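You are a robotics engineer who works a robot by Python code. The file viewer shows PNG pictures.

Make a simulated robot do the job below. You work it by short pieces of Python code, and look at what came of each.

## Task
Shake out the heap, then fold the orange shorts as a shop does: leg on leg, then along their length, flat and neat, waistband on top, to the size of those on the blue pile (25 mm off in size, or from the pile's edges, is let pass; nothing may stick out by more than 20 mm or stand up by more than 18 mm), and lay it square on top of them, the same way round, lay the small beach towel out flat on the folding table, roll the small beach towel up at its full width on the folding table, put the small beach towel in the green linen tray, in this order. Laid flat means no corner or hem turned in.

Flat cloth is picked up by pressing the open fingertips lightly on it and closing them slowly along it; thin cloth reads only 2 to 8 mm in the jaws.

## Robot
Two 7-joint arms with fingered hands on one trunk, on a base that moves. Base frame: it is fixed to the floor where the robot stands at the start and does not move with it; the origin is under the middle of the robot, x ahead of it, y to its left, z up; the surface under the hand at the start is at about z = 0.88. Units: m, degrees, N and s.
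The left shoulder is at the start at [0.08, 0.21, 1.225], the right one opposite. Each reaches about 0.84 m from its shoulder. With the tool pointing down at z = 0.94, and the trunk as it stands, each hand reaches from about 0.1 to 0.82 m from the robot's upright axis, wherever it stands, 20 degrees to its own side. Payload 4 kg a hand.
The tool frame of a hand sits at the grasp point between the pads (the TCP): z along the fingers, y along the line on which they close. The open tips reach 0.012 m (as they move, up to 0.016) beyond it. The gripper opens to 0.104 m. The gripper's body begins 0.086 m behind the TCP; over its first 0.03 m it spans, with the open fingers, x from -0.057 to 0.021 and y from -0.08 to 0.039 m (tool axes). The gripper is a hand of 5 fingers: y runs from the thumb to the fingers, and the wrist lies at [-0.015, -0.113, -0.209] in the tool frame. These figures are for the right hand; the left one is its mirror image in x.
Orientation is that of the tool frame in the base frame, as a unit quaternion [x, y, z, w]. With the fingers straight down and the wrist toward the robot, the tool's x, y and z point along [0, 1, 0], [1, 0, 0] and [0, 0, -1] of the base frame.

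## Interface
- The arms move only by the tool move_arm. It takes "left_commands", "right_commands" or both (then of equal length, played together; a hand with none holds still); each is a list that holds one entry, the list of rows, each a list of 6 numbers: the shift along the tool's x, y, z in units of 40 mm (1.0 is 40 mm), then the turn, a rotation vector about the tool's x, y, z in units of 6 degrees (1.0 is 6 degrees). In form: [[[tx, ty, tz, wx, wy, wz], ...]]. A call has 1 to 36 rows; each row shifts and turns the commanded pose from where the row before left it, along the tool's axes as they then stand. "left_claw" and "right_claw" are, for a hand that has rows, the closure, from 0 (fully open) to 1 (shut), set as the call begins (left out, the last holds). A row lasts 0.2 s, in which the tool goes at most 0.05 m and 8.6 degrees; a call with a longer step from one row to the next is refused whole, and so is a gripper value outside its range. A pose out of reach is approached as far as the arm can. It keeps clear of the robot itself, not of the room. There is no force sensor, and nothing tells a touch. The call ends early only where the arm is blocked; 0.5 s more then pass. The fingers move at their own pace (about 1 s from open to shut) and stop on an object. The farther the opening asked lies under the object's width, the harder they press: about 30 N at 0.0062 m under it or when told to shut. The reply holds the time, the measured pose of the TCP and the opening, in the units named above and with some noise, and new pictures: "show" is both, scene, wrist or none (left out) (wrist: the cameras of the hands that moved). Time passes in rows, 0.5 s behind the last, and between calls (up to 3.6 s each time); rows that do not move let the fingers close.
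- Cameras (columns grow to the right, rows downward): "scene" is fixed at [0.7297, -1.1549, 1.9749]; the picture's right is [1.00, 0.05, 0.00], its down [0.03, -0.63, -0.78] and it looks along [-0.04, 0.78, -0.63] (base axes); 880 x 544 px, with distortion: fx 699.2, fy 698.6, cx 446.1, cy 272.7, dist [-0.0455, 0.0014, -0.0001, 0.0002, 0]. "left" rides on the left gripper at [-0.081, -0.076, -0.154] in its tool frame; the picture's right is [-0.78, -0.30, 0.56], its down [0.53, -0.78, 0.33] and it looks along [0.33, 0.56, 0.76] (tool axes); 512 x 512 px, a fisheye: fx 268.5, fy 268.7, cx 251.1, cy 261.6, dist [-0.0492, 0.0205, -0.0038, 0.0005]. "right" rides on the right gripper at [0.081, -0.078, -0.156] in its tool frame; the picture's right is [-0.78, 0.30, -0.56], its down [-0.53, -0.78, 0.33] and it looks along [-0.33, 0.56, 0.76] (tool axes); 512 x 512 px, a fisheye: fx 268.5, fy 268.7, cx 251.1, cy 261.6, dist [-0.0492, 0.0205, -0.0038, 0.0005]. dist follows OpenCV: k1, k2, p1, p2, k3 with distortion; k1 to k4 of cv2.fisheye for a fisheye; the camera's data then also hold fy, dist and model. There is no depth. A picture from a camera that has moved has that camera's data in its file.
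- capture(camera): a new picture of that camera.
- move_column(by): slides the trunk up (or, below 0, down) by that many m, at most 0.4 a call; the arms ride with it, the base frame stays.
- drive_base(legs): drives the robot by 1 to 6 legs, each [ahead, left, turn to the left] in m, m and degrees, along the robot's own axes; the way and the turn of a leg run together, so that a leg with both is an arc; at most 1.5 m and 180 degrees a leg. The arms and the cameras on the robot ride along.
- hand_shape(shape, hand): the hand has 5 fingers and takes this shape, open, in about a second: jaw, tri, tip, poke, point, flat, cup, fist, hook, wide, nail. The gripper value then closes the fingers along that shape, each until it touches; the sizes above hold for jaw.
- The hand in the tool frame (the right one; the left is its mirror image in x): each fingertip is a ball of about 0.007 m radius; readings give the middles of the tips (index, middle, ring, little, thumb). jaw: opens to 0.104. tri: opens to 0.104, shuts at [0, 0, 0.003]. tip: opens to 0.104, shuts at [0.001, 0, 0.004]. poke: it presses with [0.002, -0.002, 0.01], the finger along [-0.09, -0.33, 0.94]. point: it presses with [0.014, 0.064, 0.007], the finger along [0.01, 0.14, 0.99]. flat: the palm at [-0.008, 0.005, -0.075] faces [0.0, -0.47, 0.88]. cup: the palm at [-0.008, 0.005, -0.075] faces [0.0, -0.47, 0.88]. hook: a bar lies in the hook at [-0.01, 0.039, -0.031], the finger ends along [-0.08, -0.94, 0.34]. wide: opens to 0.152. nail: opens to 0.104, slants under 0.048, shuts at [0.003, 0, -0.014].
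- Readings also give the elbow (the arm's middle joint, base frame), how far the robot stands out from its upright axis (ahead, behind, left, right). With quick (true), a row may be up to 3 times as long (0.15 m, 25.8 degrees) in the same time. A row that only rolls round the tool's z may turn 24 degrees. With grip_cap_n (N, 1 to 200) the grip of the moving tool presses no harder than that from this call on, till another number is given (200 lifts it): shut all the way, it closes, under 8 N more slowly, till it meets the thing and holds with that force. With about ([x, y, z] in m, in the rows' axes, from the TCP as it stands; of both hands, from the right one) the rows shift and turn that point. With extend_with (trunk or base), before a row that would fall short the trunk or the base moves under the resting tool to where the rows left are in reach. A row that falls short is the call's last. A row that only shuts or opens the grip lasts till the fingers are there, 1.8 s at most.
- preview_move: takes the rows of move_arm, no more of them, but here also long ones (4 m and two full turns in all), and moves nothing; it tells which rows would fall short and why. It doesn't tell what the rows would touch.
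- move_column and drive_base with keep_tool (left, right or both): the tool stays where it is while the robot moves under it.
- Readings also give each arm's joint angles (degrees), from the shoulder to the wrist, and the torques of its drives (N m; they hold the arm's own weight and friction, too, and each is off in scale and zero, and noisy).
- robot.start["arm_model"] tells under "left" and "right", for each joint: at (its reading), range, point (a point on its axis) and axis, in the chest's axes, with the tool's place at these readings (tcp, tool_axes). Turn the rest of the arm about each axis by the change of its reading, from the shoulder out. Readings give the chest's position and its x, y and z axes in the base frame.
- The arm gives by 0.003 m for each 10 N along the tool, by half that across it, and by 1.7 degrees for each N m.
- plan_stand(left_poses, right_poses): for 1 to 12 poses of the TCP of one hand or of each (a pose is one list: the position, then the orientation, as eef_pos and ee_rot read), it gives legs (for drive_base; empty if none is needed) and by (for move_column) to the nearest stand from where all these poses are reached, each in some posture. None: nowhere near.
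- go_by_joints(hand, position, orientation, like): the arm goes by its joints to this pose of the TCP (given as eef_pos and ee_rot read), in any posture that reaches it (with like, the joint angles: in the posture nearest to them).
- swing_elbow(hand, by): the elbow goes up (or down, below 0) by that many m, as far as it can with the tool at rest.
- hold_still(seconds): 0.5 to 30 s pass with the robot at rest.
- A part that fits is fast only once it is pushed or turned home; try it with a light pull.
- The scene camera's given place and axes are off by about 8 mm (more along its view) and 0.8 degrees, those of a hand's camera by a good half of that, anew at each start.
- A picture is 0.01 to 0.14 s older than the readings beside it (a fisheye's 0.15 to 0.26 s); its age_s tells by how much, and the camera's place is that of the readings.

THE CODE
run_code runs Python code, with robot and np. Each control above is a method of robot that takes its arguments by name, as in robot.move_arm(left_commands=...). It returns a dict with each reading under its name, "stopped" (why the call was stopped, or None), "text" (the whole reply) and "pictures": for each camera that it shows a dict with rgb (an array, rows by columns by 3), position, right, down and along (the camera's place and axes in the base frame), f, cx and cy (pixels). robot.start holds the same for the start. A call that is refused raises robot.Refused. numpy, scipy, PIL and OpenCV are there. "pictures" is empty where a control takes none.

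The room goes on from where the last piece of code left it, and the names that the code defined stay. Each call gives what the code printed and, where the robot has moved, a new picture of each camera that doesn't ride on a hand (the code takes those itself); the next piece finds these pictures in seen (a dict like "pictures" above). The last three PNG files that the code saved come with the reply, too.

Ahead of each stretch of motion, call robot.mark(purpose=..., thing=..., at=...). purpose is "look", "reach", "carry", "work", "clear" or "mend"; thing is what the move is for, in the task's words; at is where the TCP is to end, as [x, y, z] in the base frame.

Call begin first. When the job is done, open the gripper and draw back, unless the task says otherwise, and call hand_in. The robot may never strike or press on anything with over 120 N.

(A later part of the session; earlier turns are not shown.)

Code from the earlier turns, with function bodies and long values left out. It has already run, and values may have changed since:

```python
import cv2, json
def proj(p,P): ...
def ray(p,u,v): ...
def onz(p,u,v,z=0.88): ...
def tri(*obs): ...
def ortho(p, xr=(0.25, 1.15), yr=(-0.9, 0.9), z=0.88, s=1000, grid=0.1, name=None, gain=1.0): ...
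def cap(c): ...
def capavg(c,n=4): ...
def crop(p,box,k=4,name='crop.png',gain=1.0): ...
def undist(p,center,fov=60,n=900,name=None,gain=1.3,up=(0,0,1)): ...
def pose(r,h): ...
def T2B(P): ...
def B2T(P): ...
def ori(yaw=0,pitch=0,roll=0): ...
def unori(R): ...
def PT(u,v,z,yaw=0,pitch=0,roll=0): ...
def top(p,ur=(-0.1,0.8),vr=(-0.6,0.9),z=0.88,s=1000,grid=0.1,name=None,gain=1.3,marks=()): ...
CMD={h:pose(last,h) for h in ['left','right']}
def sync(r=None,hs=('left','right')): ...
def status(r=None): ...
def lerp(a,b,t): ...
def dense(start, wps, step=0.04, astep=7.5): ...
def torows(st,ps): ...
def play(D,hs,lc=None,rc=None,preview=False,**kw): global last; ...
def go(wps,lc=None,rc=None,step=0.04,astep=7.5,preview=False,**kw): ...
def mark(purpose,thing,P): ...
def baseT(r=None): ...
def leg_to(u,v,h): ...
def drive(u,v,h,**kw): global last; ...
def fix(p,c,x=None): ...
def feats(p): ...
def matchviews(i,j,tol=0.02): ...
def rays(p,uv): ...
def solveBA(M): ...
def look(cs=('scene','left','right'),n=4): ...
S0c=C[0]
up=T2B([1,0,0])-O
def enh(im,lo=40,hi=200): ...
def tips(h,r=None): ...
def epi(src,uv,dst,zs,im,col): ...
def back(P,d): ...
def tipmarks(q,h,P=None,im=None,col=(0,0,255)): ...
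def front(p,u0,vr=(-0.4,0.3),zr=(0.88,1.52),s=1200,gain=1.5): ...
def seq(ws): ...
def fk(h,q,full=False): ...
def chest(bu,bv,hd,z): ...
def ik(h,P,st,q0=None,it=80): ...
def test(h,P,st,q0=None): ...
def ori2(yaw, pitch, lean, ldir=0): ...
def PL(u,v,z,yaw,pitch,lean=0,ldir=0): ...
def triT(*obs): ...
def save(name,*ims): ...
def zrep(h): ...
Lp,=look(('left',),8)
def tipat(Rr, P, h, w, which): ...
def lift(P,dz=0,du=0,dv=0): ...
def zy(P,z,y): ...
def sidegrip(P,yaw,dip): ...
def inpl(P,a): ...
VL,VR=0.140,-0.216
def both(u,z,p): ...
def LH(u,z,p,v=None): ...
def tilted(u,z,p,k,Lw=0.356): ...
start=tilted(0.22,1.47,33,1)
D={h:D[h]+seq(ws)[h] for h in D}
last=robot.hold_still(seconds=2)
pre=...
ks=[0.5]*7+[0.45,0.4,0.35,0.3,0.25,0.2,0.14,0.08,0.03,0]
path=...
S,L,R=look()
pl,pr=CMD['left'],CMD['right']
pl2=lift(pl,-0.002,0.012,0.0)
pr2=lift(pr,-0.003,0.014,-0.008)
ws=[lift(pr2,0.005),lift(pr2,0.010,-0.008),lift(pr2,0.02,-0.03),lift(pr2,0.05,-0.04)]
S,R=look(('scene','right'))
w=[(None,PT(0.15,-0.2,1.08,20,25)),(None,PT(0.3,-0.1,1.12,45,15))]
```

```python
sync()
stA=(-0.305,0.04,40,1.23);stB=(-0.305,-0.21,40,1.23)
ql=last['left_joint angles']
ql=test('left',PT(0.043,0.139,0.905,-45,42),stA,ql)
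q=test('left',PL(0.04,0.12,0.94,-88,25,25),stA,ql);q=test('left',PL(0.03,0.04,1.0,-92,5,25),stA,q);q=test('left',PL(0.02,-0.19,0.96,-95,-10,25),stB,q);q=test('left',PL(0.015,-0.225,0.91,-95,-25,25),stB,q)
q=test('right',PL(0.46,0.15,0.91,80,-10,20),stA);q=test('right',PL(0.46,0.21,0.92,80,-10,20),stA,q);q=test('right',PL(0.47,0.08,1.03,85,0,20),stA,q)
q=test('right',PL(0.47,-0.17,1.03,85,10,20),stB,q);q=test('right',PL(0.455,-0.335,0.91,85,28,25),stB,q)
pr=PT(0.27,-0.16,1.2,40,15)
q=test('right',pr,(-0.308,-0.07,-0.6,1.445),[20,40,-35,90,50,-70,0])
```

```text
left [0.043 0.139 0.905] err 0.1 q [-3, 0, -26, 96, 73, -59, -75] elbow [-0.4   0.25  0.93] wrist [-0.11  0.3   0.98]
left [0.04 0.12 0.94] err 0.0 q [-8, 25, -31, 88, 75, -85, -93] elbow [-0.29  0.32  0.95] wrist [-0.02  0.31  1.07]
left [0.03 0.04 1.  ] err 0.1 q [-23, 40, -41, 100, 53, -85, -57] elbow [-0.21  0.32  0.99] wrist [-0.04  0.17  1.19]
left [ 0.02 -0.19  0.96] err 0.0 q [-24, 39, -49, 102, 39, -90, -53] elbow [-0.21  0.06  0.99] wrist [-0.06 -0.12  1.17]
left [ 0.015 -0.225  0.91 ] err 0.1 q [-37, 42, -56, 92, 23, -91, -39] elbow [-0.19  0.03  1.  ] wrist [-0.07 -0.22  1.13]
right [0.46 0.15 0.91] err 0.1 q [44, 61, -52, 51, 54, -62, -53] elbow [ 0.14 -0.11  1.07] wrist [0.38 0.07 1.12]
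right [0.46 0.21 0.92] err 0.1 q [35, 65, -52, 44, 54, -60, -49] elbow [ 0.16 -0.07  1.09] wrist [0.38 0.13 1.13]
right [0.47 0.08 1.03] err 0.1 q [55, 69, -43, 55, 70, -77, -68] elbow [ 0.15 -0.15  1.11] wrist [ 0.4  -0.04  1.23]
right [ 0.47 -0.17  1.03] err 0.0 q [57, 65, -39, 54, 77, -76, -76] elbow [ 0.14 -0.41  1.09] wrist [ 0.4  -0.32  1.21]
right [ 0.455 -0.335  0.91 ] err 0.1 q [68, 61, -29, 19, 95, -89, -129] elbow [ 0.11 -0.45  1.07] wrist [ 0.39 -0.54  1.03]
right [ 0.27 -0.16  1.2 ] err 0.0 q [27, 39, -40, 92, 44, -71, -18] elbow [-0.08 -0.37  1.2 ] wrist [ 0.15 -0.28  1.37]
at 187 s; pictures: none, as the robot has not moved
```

```python
mark('reach','orange shorts',PT(0.46,0.15,0.91))
pl=PT(0.043,0.139,0.907,-40,42,-3)
w=[(pl,PT(0.10,-0.205,1.04,15,28))]
go(w,preview=True);go(w,step=0.045);status()
pr=PT(0.30,-0.08,1.08,45,15)
q=test('right',pr,(-0.308,-0.07,-0.6,1.445),[20,40,-35,90,50,-70,0])
last=robot.go_by_joints(hand='right',position=pr[0].tolist(),orientation=pr[1].as_quat().tolist(),like=q.tolist());sync(hs=('right',));status()
```

```text
every row is in reach
left fingertips at the last pose, as now bent (base frame): [[0.521, 0.117, 0.905], [0.534, 0.132, 0.902], [0.547, 0.143, 0.905], [0.554, 0.157, 0.914], [0.526, 0.129, 0.903]]
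right fingertips at the last pose, as now bent (base frame): [[0.528, -0.213, 1.049], [0.53, -0.23, 1.049], [0.529, -0.246, 1.053], [0.526, -0.262, 1.064], [0.483, -0.222, 1.026]]
left T [0.0453 0.1401 0.9055] ypr [-39.6  41.6  -2.9] err mm [ 2.3  1.1 -1.5] ang 0.6 w 0.0002 J [18, -8, 30, 60, 84, -85, -124] elb [-0.27  0.11  1.15]
right T [ 0.0985 -0.2043  1.0412] ypr [15.5 27.8 -0.1] err mm [-1.5  0.7  1.2] ang 0.5 w 0.0379 J [75, -46, -33, 111, 47, -55, -95] elb [-0.29 -0.06  1.25]
base T [-0.308 -0.07 ] -0.6 chest z 1.445 t 189.0 stopped None
right [ 0.3  -0.08  1.08] err 0.1 q [15, 37, -43, 69, 46, -49, -27] elbow [-0.07 -0.34  1.2 ] wrist [ 0.19 -0.21  1.25]
left T [0.0458 0.14   0.9054] ypr [-39.4  41.6  -3.3] err mm [ 2.8  1.  -1.6] ang 0.6 w 0.0002 J [18, -8, 30, 60, 85, -85, -124] elb [-0.28  0.11  1.15]
right T [ 0.3014 -0.0795  1.079 ] ypr [45.1 14.9  0.1] err mm [0. 0. 0.] ang 0.0 w 0.0379 J [15, 37, -44, 70, 45, -49, -26] elb [-0.07 -0.34  1.2 ]
base T [-0.308 -0.07 ] -0.6 chest z 1.4461 t 192.4 stopped None
at 192 s; pictures: scene
```

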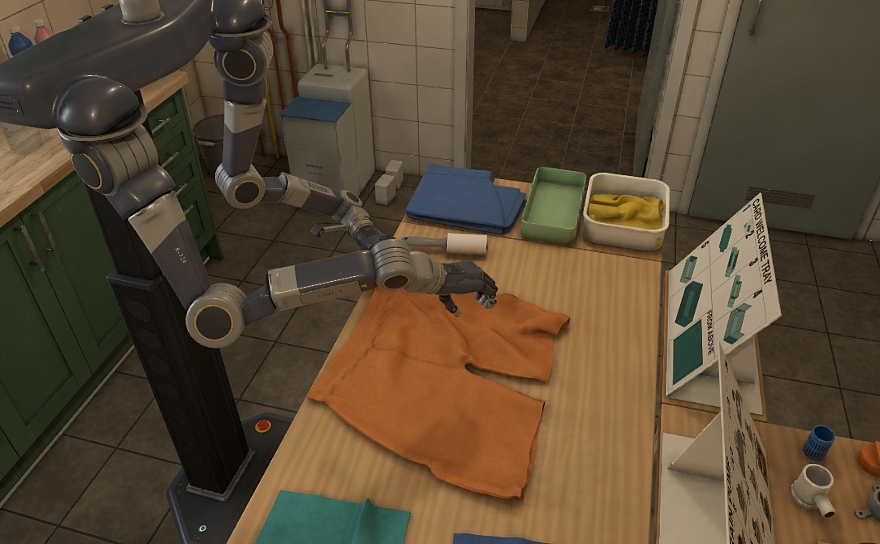

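```python
keepL=CMD['left']
drive(-0.305,0.04,40,keep_tool='both');status()
last=robot.move_column(by=-0.21,keep_tool='both');sync();status()
```

```text
left T [0.0466 0.1389 0.9062] ypr [-40.1  41.9  -2.6] err mm [0. 0. 0.] ang 0.0 w 0.0002 J [-16, 7, -16, 48, 107, -53, -125] elb [-0.37  0.26  1.14]
right T [ 0.3003 -0.083   1.0789] ypr [44.8 14.9  0. ] err mm [0. 0. 0.] ang 0.0 w 0.0379 J [80, 14, -19, 94, 51, -82, -62] elb [-0.07 -0.11  1.15]
base T [-0.303  0.036] 40.0 chest z 1.4444 t 198.9 stopped None
left T [0.0463 0.1398 0.908 ] ypr [-39.9  41.8  -2.8] err mm [0. 0. 0.] ang 0.0 w 0.0002 J [-10, -1, -18, 97, 72, -56, -73] elb [-0.4   0.24  0.93]
right T [ 0.3012 -0.0818  1.08  ] ypr [44.8 14.9  0. ] err mm [0. 0. 0.] ang 0.0 w 0.0379 J [76, 41, -16, 106, 60, -104, -29] elb [ 0.04 -0.19  1.  ]
base T [-0.303  0.036] 40.0 chest z 1.2342 t 202.7 stopped None
at 203 s; pictures: scene
```

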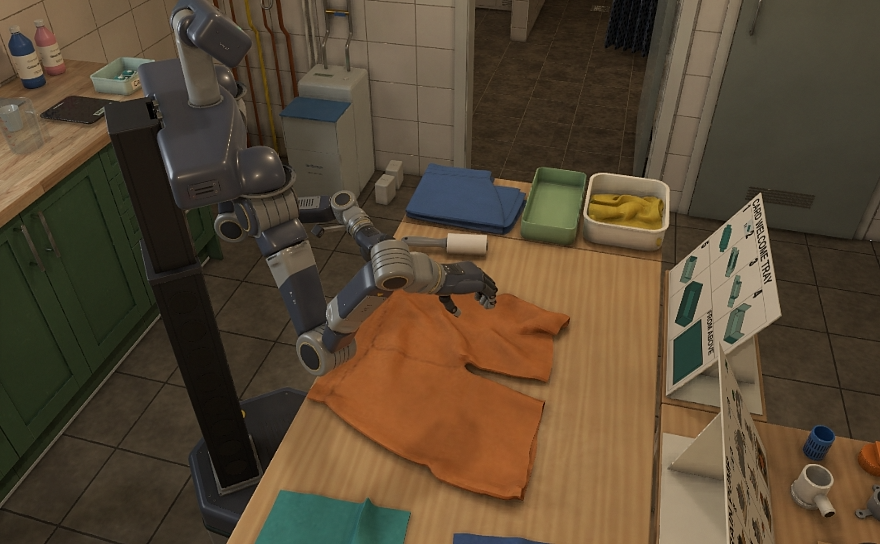

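```python
pr=PL(0.475,0.17,0.985,80,-10,15)
go([(None,pr)],preview=True)
go([(None,pr)],rc=0.6,step=0.045);status()
S,R=look(('scene','right'))
a=undist(R,T2B([0.45,0.13,0.9]),50,800,up=up,gain=1.4);b=undist(S,T2B([0.45,0.13,0.9]),8,800,gain=1.5)
save('a.png',a['rgb'],b['rgb'])
```

```text
every row is in reach
right fingertips at the last pose, as now bent (base frame): [[0.954, 0.092, 0.977], [0.97, 0.087, 0.982], [0.984, 0.082, 0.989], [0.996, 0.081, 1.004], [0.939, 0.044, 0.986]]
left T [0.0458 0.1381 0.9086] ypr [-40.1  41.9  -2.6] err mm [-0.5 -1.8  0.6] ang 0.2 w 0.0002 J [-10, -1, -18, 98, 72, -56, -73] elb [-0.4   0.24  0.94]
right T [0.473  0.1671 0.9868] ypr [ 77.8  -6.7 -14.9] err mm [-2.  -2.9  1.8] ang 0.4 w 0.0419 J [34, 70, -34, 42, 48, -75, -55] elb [ 0.17 -0.06  1.12]
base T [-0.303  0.036] 40.0 chest z 1.2344 t 204.8 stopped None
at 205 s; pictures: scene, a.png
```

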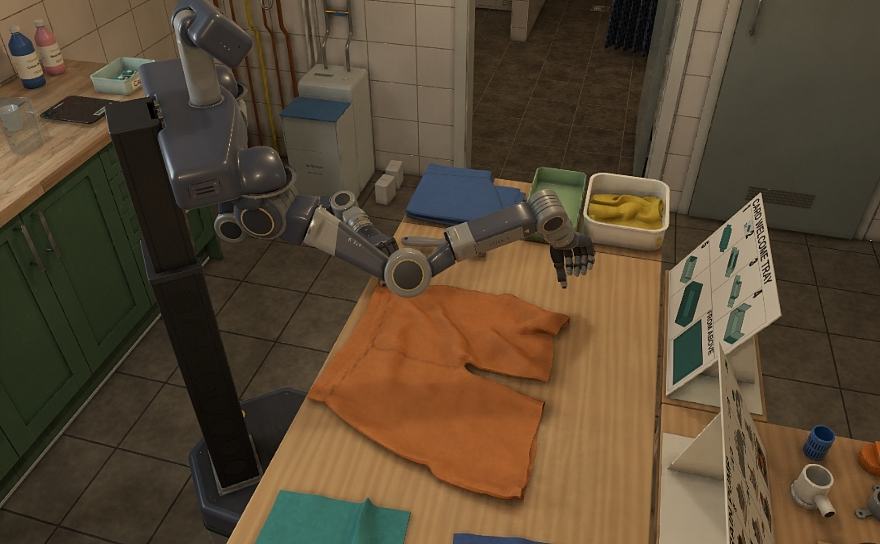

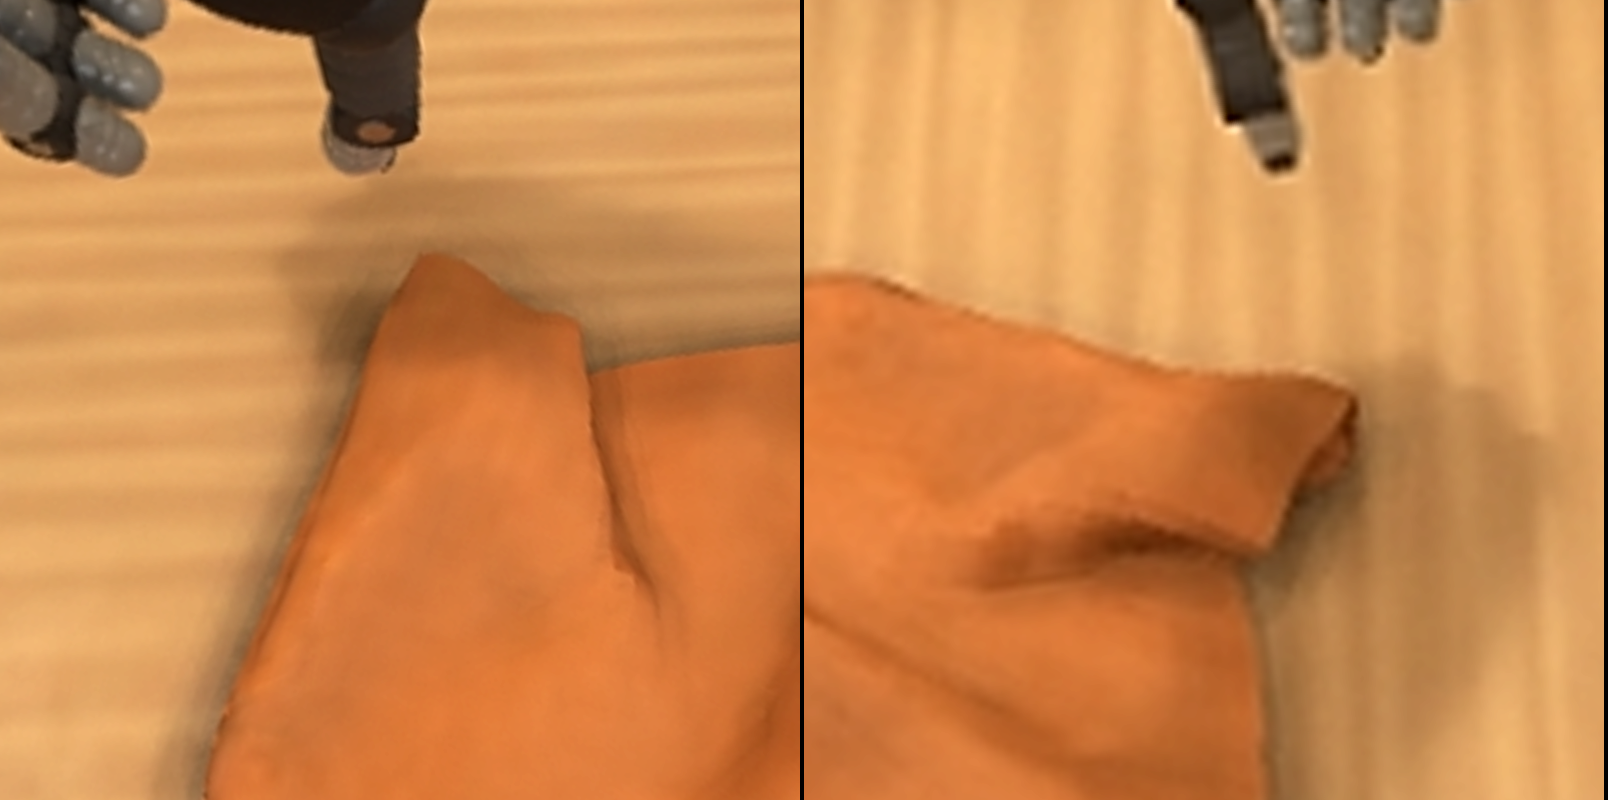

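```python
for pa,pb in [((420,253),(510,376)),((420,253),(490,372)),((440,254),(551,400)),((580,322),(466,550)),((592,375),(440,570))]:
    X,e=tri((a,*pa),(b,*pb));print(B2T(X).round(4),np.round(e,4))
ib=b['rgb'].copy()
for uv,col in [((420,253),(0,0,255)),((378,330),(0,140,0)),((345,420),(255,255,255)),((290,560),(0,0,0))]:
    for z in np.arange(0.885,0.93,0.01):
        P=onz(a,*uv,z);u_,v_=proj(b,P);cv2.circle(ib,(int(u_),int(v_)),3,col,-1);cv2.putText(ib,f'{z:.3f}'[2:],(int(u_)+3,int(v_)+4),0,0.35,col,1)
    print(uv,[B2T(onz(a,*uv,z)).round(3).tolist() for z in [0.895,0.905,0.915]])
save('a.png',ib[200:650])
```

```text
[0.4841 0.1224 0.9209] [0.0038 0.0038]
[0.4798 0.1217 0.9243] [0.0056 0.0056]
[0.493  0.1177 0.9132] [0.0001 0.0001]
[0.4739 0.0727 0.8993] [0.0031 0.0031]
[0.4636 0.0698 0.8911] [0.0008 0.0008]
(420, 253) [[0.506, 0.123, 0.895], [0.499, 0.124, 0.905], [0.492, 0.124, 0.915]]
(378, 330) [[0.477, 0.137, 0.895], [0.471, 0.137, 0.905], [0.465, 0.136, 0.915]]
(345, 420) [[0.446, 0.147, 0.895], [0.441, 0.146, 0.905], [0.437, 0.145, 0.915]]
(290, 560) [[0.403, 0.161, 0.895], [0.4, 0.16, 0.905], [0.398, 0.158, 0.915]]
at 205 s; pictures: a.png
```

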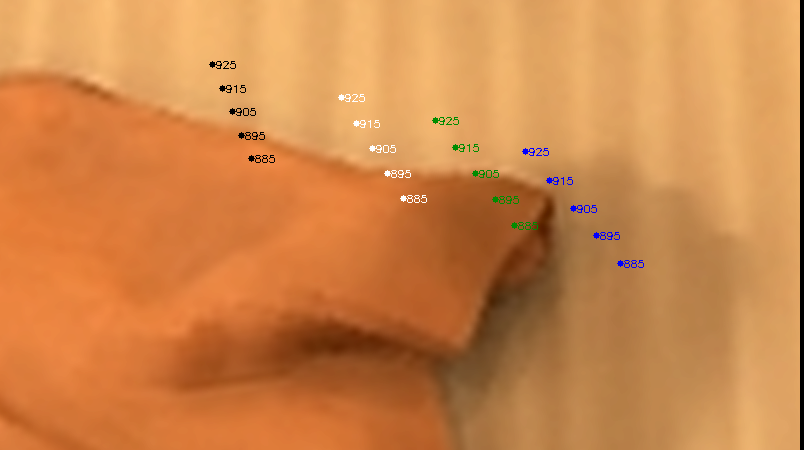

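```python
Rr=ori2(72,-25,14)
G=tipat(Rr,[0.474,0.161,0.8905],'right',0.03,'index')
go([(None,lift(G,0.025,0,0.005),0.03),(None,G,0.01)],rc=0.71);zrep('right');print(tips('right').round(4))
R,=look(('right',));i1=undist(R,T2B([0.465,0.13,0.9]),40,600,up=up,gain=1.4)['rgb']
save('a.png',i1)
```

```text
right cmd z 0.9031 z 0.9038 tips z [0.8906 0.8956 0.9022 0.9169 0.9096] w 0.0303 tq [-0.24, 14.78, 1.84, 3.85, -0.04, 0.56, 0.09]
[[0.4717 0.163  0.8906]
 [0.4876 0.1585 0.8956]
 [0.5025 0.1556 0.9022]
 [0.5167 0.1571 0.9169]
 [0.4603 0.1227 0.9096]]
at 207 s; pictures: scene, a.png
```

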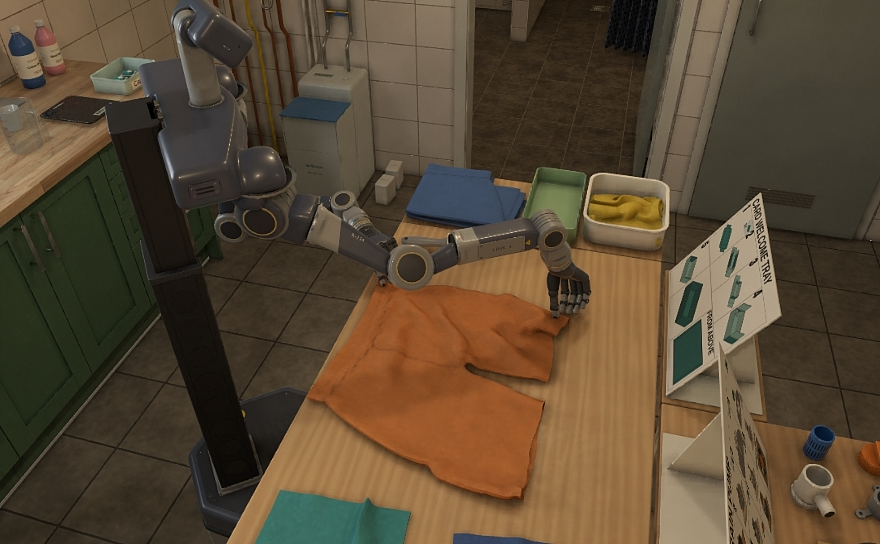

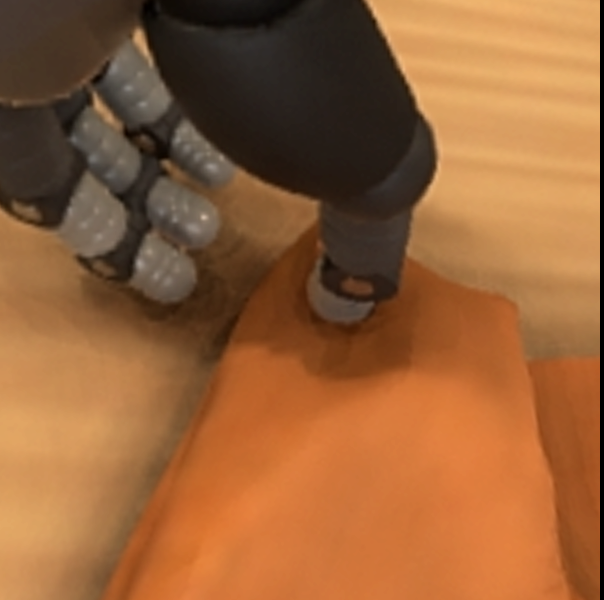

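```python
G=lift(CMD['right'],-0.006,-0.003,-0.013)
go([(None,G,0.005),(None,G),(None,G)],rc=1.0);zrep('right');print(tips('right').round(4))
mark('work','orange shorts',PT(0.47,0.19,0.92))
G2=PL(0.468,0.15,0.92,76,-22,14)
go([(None,G2)],step=0.012);zrep('right')
S,R=look(('scene','right'))
save('a.png',undist(R,T2B([0.44,0.12,0.91]),55,700,up=up,gain=1.4)['rgb'],top(S,(0.0,0.55),(-0.4,0.3),0.886,1300,0.05))
```

```text
right cmd z 0.8971 z 0.898 tips z [0.8908 0.8958 0.9029 0.9179 0.8977] w 0.0002 tq [-0.25, 14.65, 1.67, 3.59, -0.09, 0.64, 0.06]
[[0.4632 0.1377 0.8908]
 [0.477  0.1286 0.8958]
 [0.4929 0.124  0.9029]
 [0.505  0.1257 0.9179]
 [0.4624 0.1227 0.8977]]
right cmd z 0.92 z 0.921 tips z [0.9139 0.9194 0.9277 0.9419 0.9194] w 0.0002 tq [0.17, 14.17, 2.18, 3.46, 0.06, 0.64, 0.06]
at 210 s; pictures: scene, a.png
```

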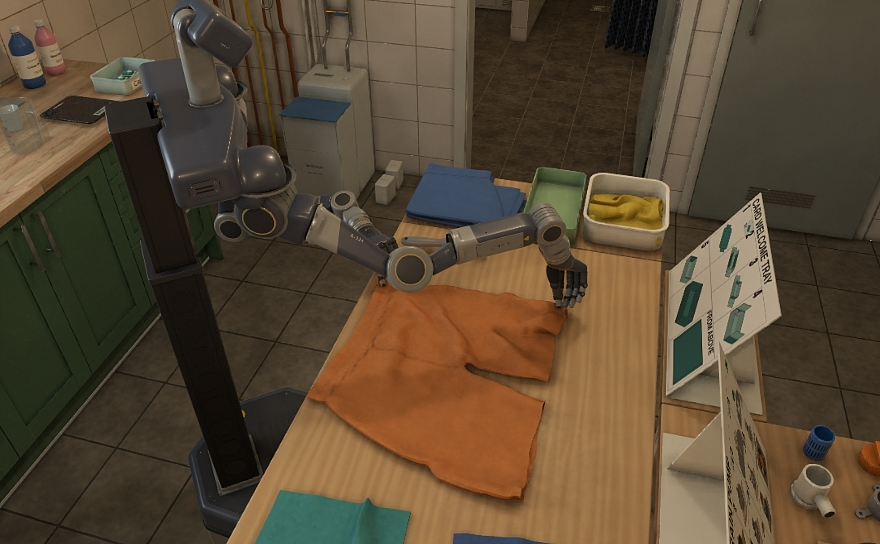

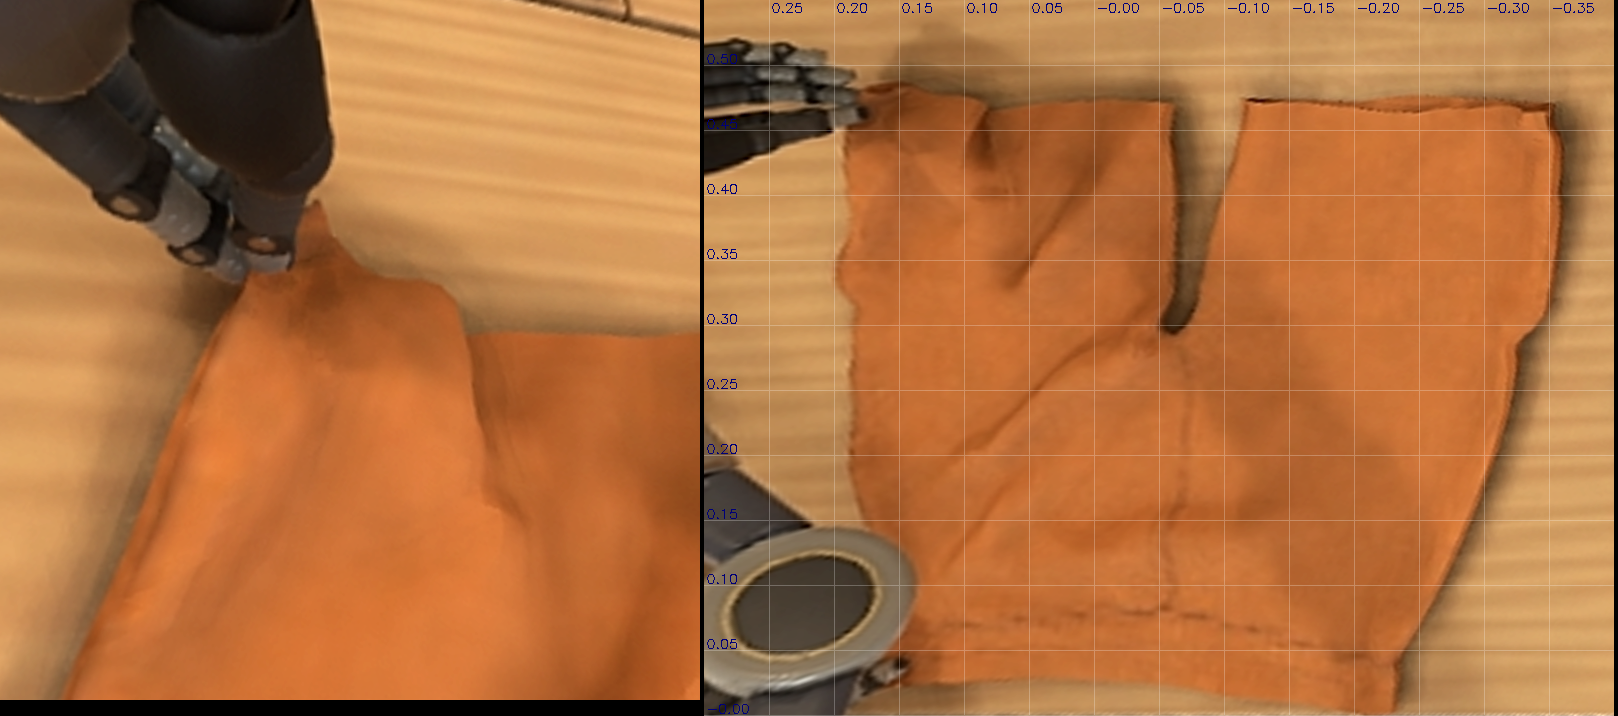

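```python
save('a.png',top(S0c,(-0.03,0.35),(0.39,0.73),0.912,2500,0.02,gain=1.7),top(Lp,(-0.03,0.35),(0.39,0.73),0.912,2500,0.02,gain=1.5))
```

```text
at 210 s; pictures: a.png
```

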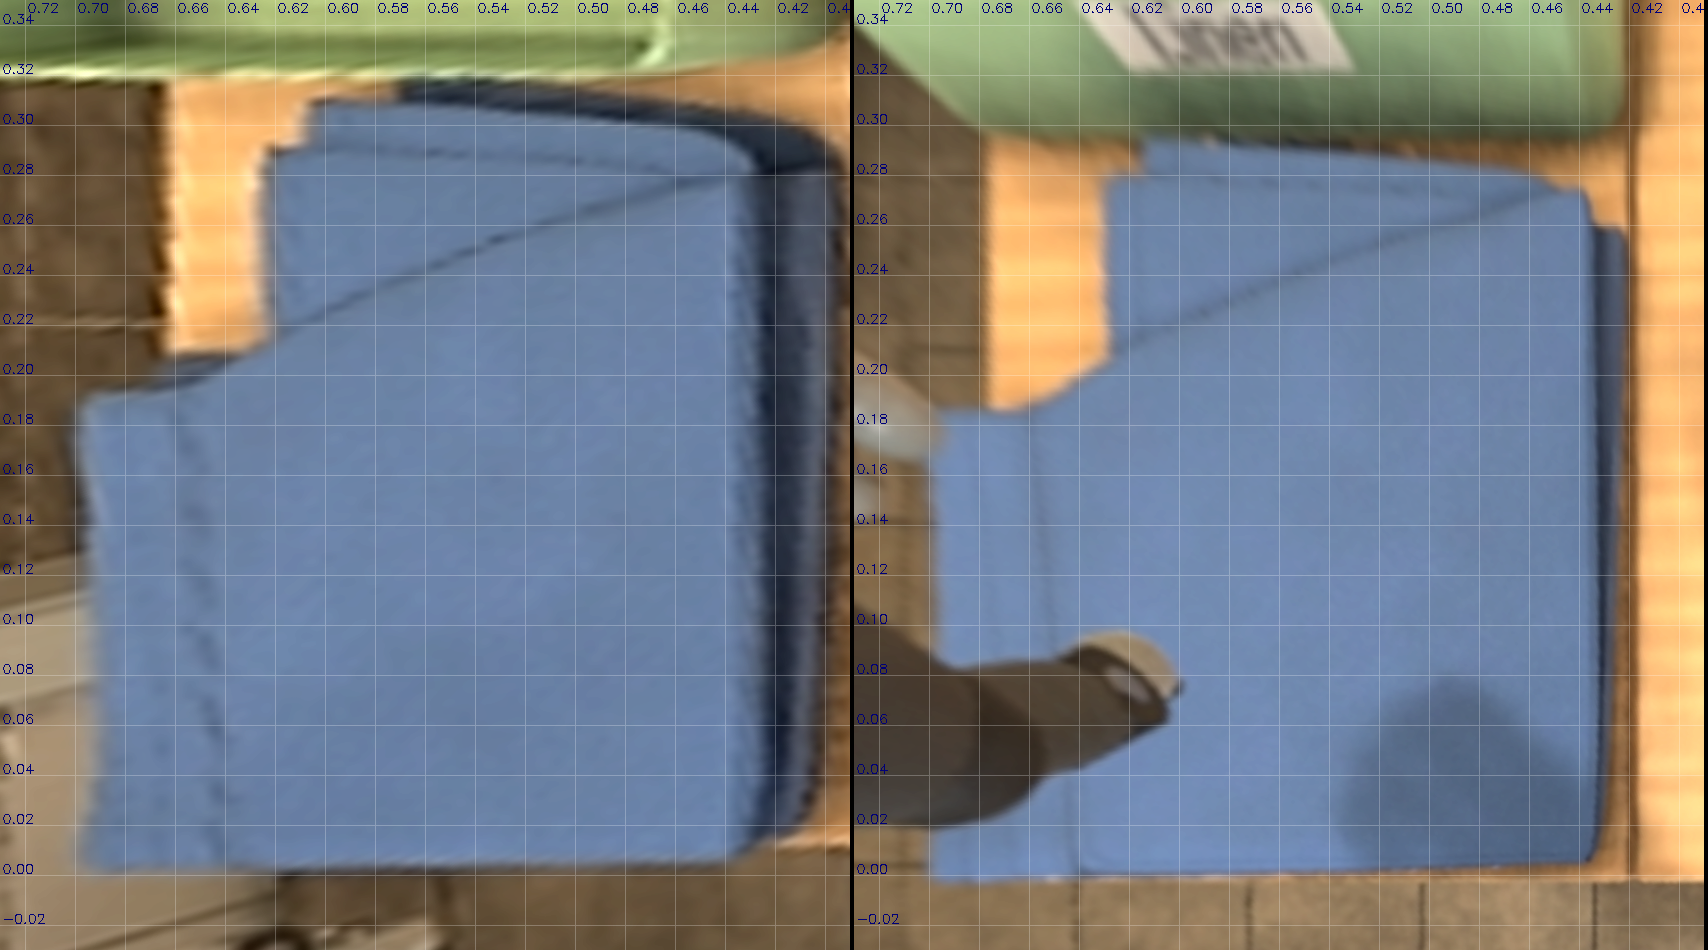

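```python
for s_,l_ in [((0.002,0.696),(-0.002,0.70)),((0.19,0.697),(0.186,0.70)),((0.291,0.623),(0.28,0.63)),((0.31,0.607),(0.294,0.614)),((0.282,0.432),(0.274,0.438)),((0.007,0.435),(0.005,0.437))]:
    triT((S0c,*s_,0.912),(Lp,*l_,0.912))
```

```text
[-0.003   0.7145  0.9009] [0.0003 0.0003]
[0.1887 0.7054 0.9074] [0.0004 0.0004]
[0.2891 0.6391 0.9025] [0.0006 0.0006]
[0.3077 0.6264 0.8995] [0.0001 0.0002]
[0.2806 0.4401 0.9059] [0.0004 0.0004]
[0.0054 0.4379 0.9097] [0.0006 0.0006]
at 210 s; pictures: none, as the robot has not moved
```

```python
G2=PL(0.484,0.188,0.912,82,-22,15)
pl=PL(0.044,0.138,0.908,-70,38,18)
go([(pl,G2)],step=0.012,preview=True)
go([(pl,G2)],step=0.012);status()
S,R=look(('scene','right'))
save('a.png',top(S,(-0.02,0.55),(-0.4,0.3),0.886,1600,0.05),undist(R,T2B([0.42,0.12,0.9]),65,700,up=up,gain=1.4)['rgb'])
```

```text
every row is in reach
left fingertips at the last pose, as now bent (base frame): [[0.515, 0.119, 0.903], [0.533, 0.126, 0.906], [0.548, 0.13, 0.915], [0.557, 0.139, 0.928], [0.525, 0.127, 0.905]]
right fingertips at the last pose, as now bent (base frame): [[0.959, 0.088, 0.905], [0.972, 0.079, 0.912], [0.987, 0.075, 0.92], [1.0, 0.076, 0.934], [0.96, 0.08, 0.911]]
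left T [0.0435 0.1376 0.9065] ypr [-85.   42.1  23.2] err mm [-0.5 -0.4 -1.5] ang 0.3 w 0.0002 J [-9, 13, -18, 81, 85, -81, -102] elb [-0.34  0.28  0.94]
right T [0.4845 0.192  0.9139] ypr [ 76.3 -19.  -15.9] err mm [0.5 4.  1.9] ang 0.2 w 0.0002 J [20, 76, -39, 13, 44, -64, -58] elb [0.17 0.01 1.15]
base T [-0.303  0.036] 40.0 chest z 1.2362 t 211.2 stopped None
at 212 s; pictures: scene, a.png
```

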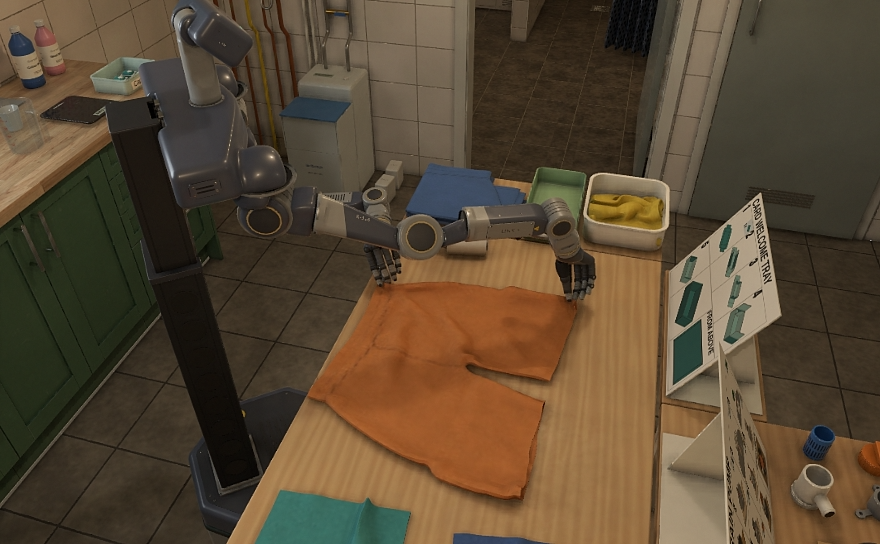

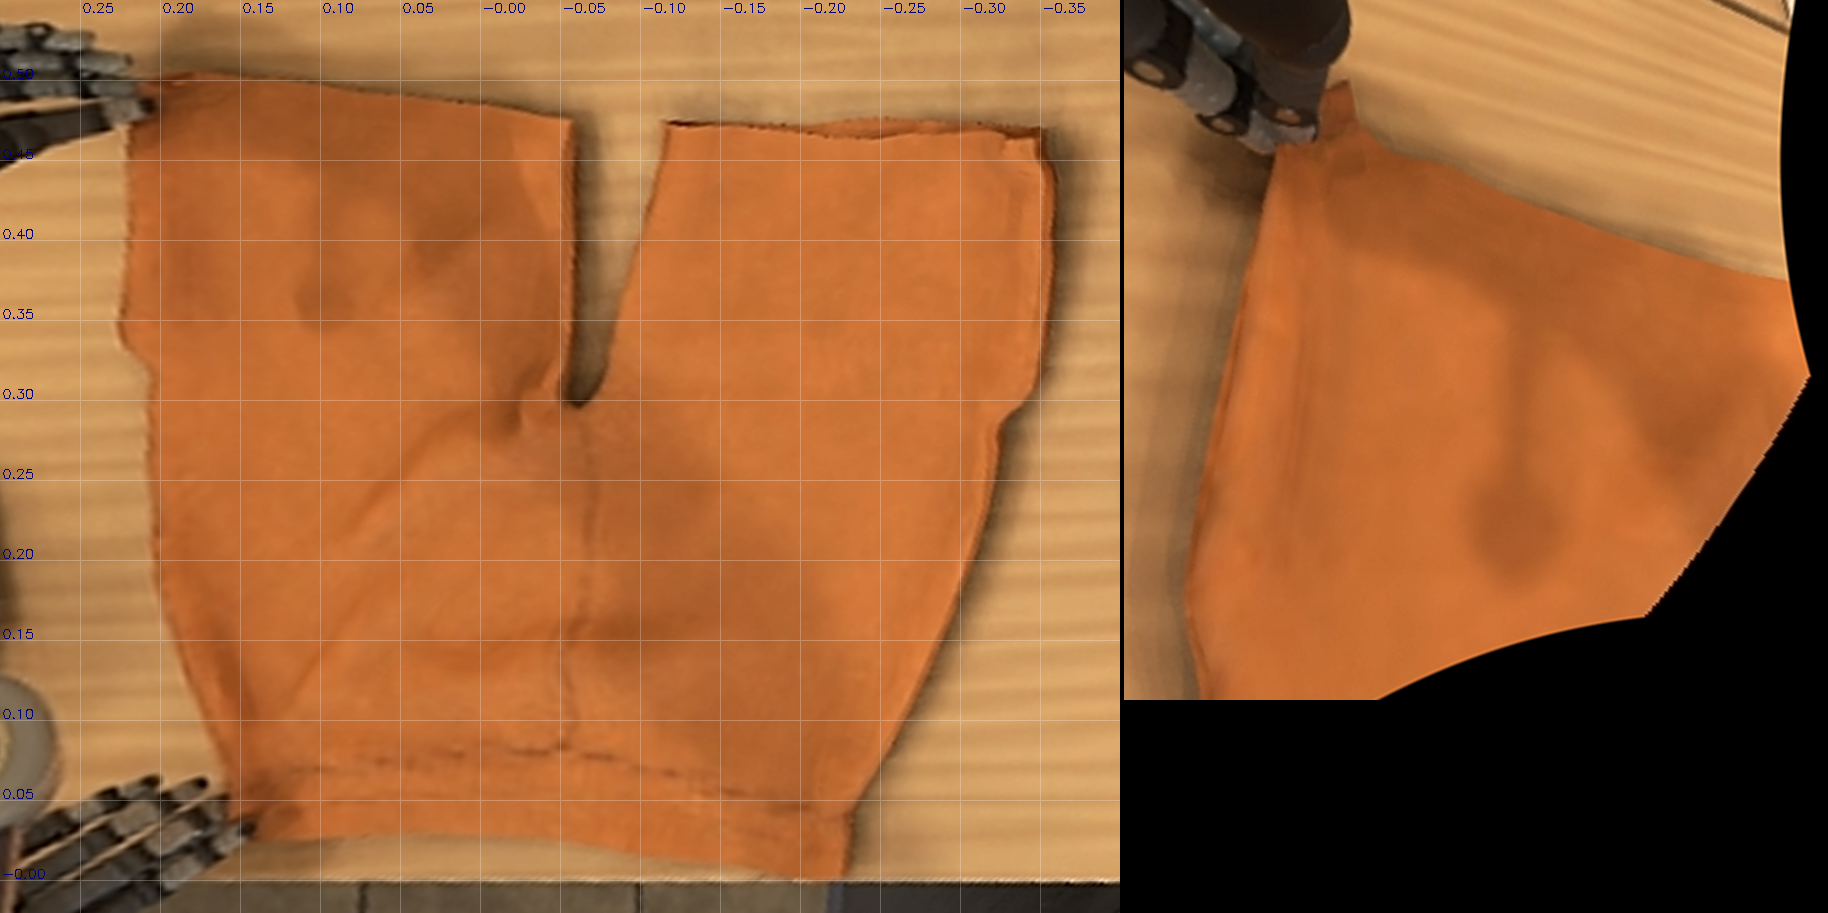

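```python
C0=np.array([0.027,-0.043]);el=np.array([0.998,-0.063]);ea=np.array([0.063,0.998])
def FP(l,a): return C0+l*el+a*ea
def FL(l,a,z,p,yw=-90,ln=20): return PL(*FP(l,a),z,yw,p,ln)
def FR(l,a,z,p,yw=85,ln=22): return PL(*FP(l,a),z,yw,p,ln)
w=[(FL(0.005,0.179,0.915,36,-75),FR(0.438,0.283,0.932,-18,82),0.012),(FL(0.005,0.14,0.965,28,-82),FR(0.44,0.243,1.0,-14),0.03),(FL(0.005,0.075,1.02,15,-88),FR(0.442,0.135,1.072,-6),0.035),(FL(0.005,0.0,1.055,3),FR(0.444,0.0,1.118,2),0.035)]
go(w,preview=True)
mark('work','orange shorts',FR(0.44,-0.275,0.91,25))
go(w);status()
S,L,R=look()
save('a.png',crop(S,(280,180,620,510),3,None,1.5),undist(R,T2B([0.35,-0.05,0.95]),90,800,up=(0,0,1),gain=1.4)['rgb'])
```

```text
every row is in reach
left fingertips at the last pose, as now bent (base frame): [[0.465, -0.052, 1.046], [0.483, -0.051, 1.053], [0.497, -0.054, 1.063], [0.506, -0.057, 1.079], [0.475, -0.048, 1.053]]
right fingertips at the last pose, as now bent (base frame): [[0.892, -0.16, 1.112], [0.905, -0.171, 1.118], [0.919, -0.174, 1.129], [0.928, -0.176, 1.145], [0.893, -0.169, 1.115]]
left T [ 0.0308 -0.0444  1.0534] ypr [-90.8   2.8  20.4] err mm [-1.2 -1.1 -1.6] ang 0.4 w 0.0002 J [-42, 52, -34, 92, 48, -90, -42] elb [-0.15  0.25  1.04]
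right T [ 0.47   -0.0694  1.1187] ypr [ 85.8   3.7 -21.8] err mm [-0.1  1.5  0.7] ang 0.3 w 0.0002 J [64, 74, -23, 53, 66, -96, -80] elb [ 0.15 -0.19  1.13]
base T [-0.303  0.036] 40.0 chest z 1.2338 t 215.1 stopped None
at 216 s; pictures: scene, a.png
```

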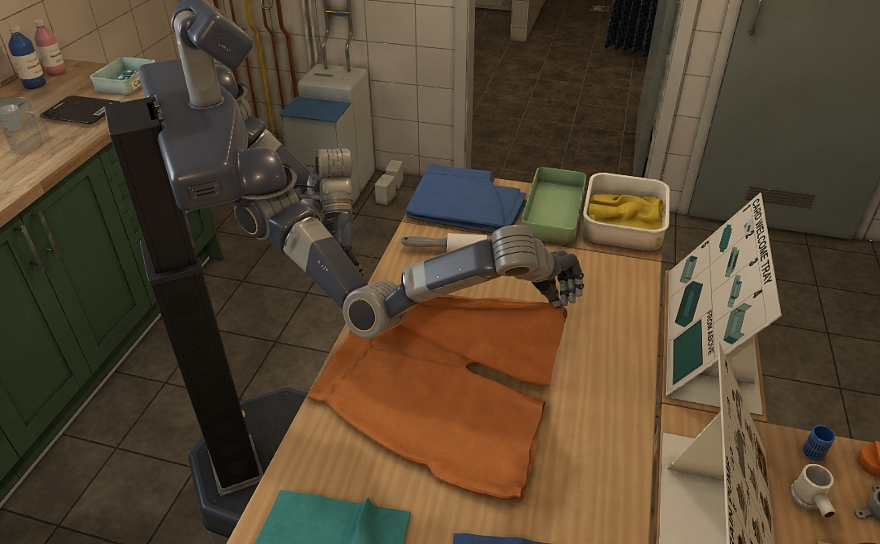

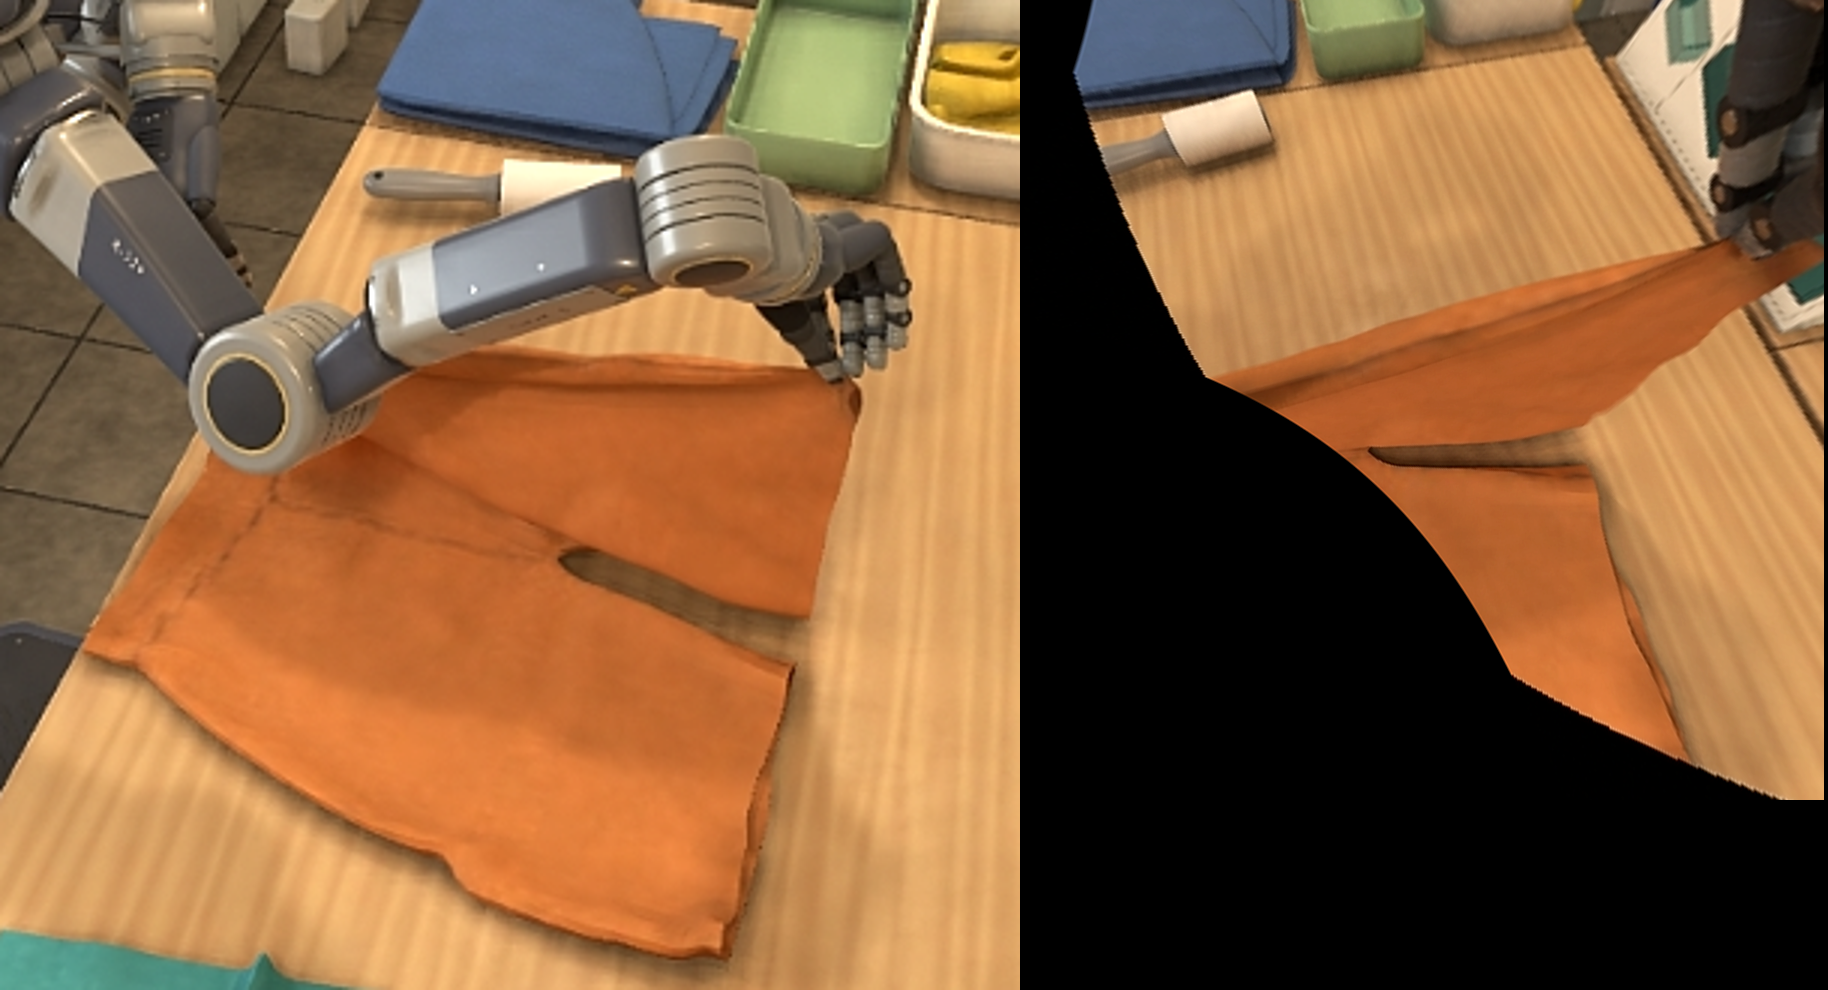

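```python
drive(-0.305,-0.2,42,keep_tool='both');status()
w=[(FL(0.005,-0.035,1.052,-3),FR(0.443,-0.06,1.126,6),0.03),(FL(0.005,-0.09,1.017,-12),FR(0.441,-0.15,1.072,14),0.03),(FL(0.005,-0.138,0.965,-20),FR(0.439,-0.222,0.998,22,85,24),0.03),(FL(0.005,-0.163,0.93,-24),FR(0.437,-0.262,0.94,27,85,26),0.02)]
go(w,preview=True);
```

```text
left T [ 0.0263 -0.0455  1.0539] ypr [-90.7   2.6  20.2] err mm [0. 0. 0.] ang 0.0 w 0.0002 J [-14, 46, -24, 98, 64, -108, -66] elb [-0.21  0.11  1.01]
right T [ 0.4653 -0.0697  1.1178] ypr [ 86.3   3.7 -22. ] err mm [0. 0. 0.] ang 0.0 w 0.0002 J [43, 75, -29, 54, 58, -82, -60] elb [ 0.17 -0.32  1.14]
base T [-0.312 -0.197] 42.1 chest z 1.2347 t 222.0 stopped None
every row is in reach
left fingertips at the last pose, as now bent (base frame): [[0.422, -0.205, 0.921], [0.439, -0.204, 0.931], [0.453, -0.21, 0.94], [0.462, -0.218, 0.954], [0.431, -0.203, 0.93]]
right fingertips at the last pose, as now bent (base frame): [[0.815, -0.41, 0.936], [0.829, -0.421, 0.942], [0.842, -0.426, 0.952], [0.848, -0.432, 0.969], [0.818, -0.42, 0.936]]
at 222 s; pictures: scene
```

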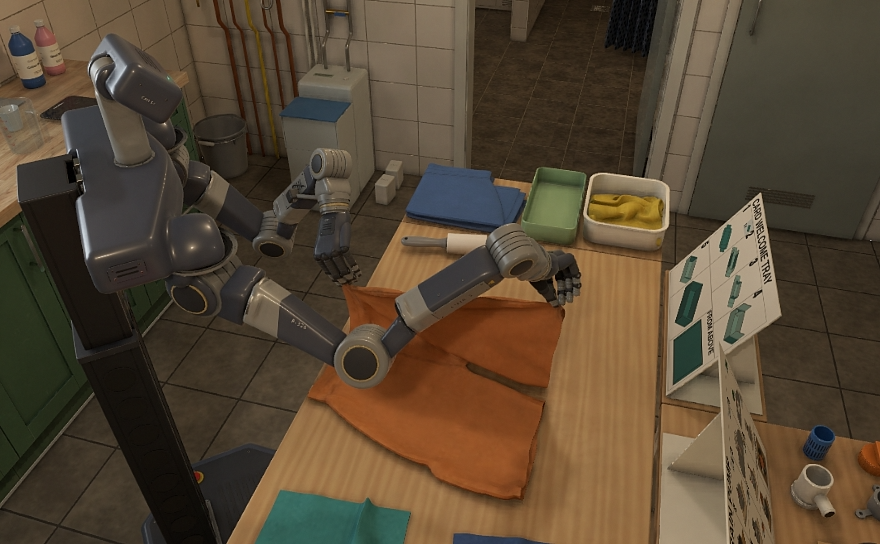

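```python
go(w);status()
S,L,R=look()
save('a.png',top(S,(-0.03,0.53),(-0.4,0.05),0.89,1500,0.05),top(R,(-0.03,0.53),(-0.4,0.05),0.89,1500,0.05))
save('b.png',undist(L,T2B([0.04,-0.17,0.9]),75,800,gain=1.2)['rgb'],undist(R,T2B([0.42,-0.3,0.9]),75,800,gain=1.4)['rgb'])
```

```text
left T [ 0.0211 -0.2042  0.9296] ypr [-81.4 -22.6  21.5] err mm [-0.6  1.8 -0.4] ang 0.2 w 0.0002 J [-38, 46, -52, 89, 30, -93, -38] elb [-0.19  0.04  1.02]
right T [ 0.4475 -0.33    0.94  ] ypr [ 98.1  26.4 -29.1] err mm [0.9 2.  0. ] ang 0.2 w 0.0002 J [70, 57, -12, 31, 78, -94, -122] elb [ 0.1  -0.42  1.06]
base T [-0.312 -0.197] 42.1 chest z 1.2361 t 225.8 stopped None
at 226 s; pictures: scene, a.png, b.png
```

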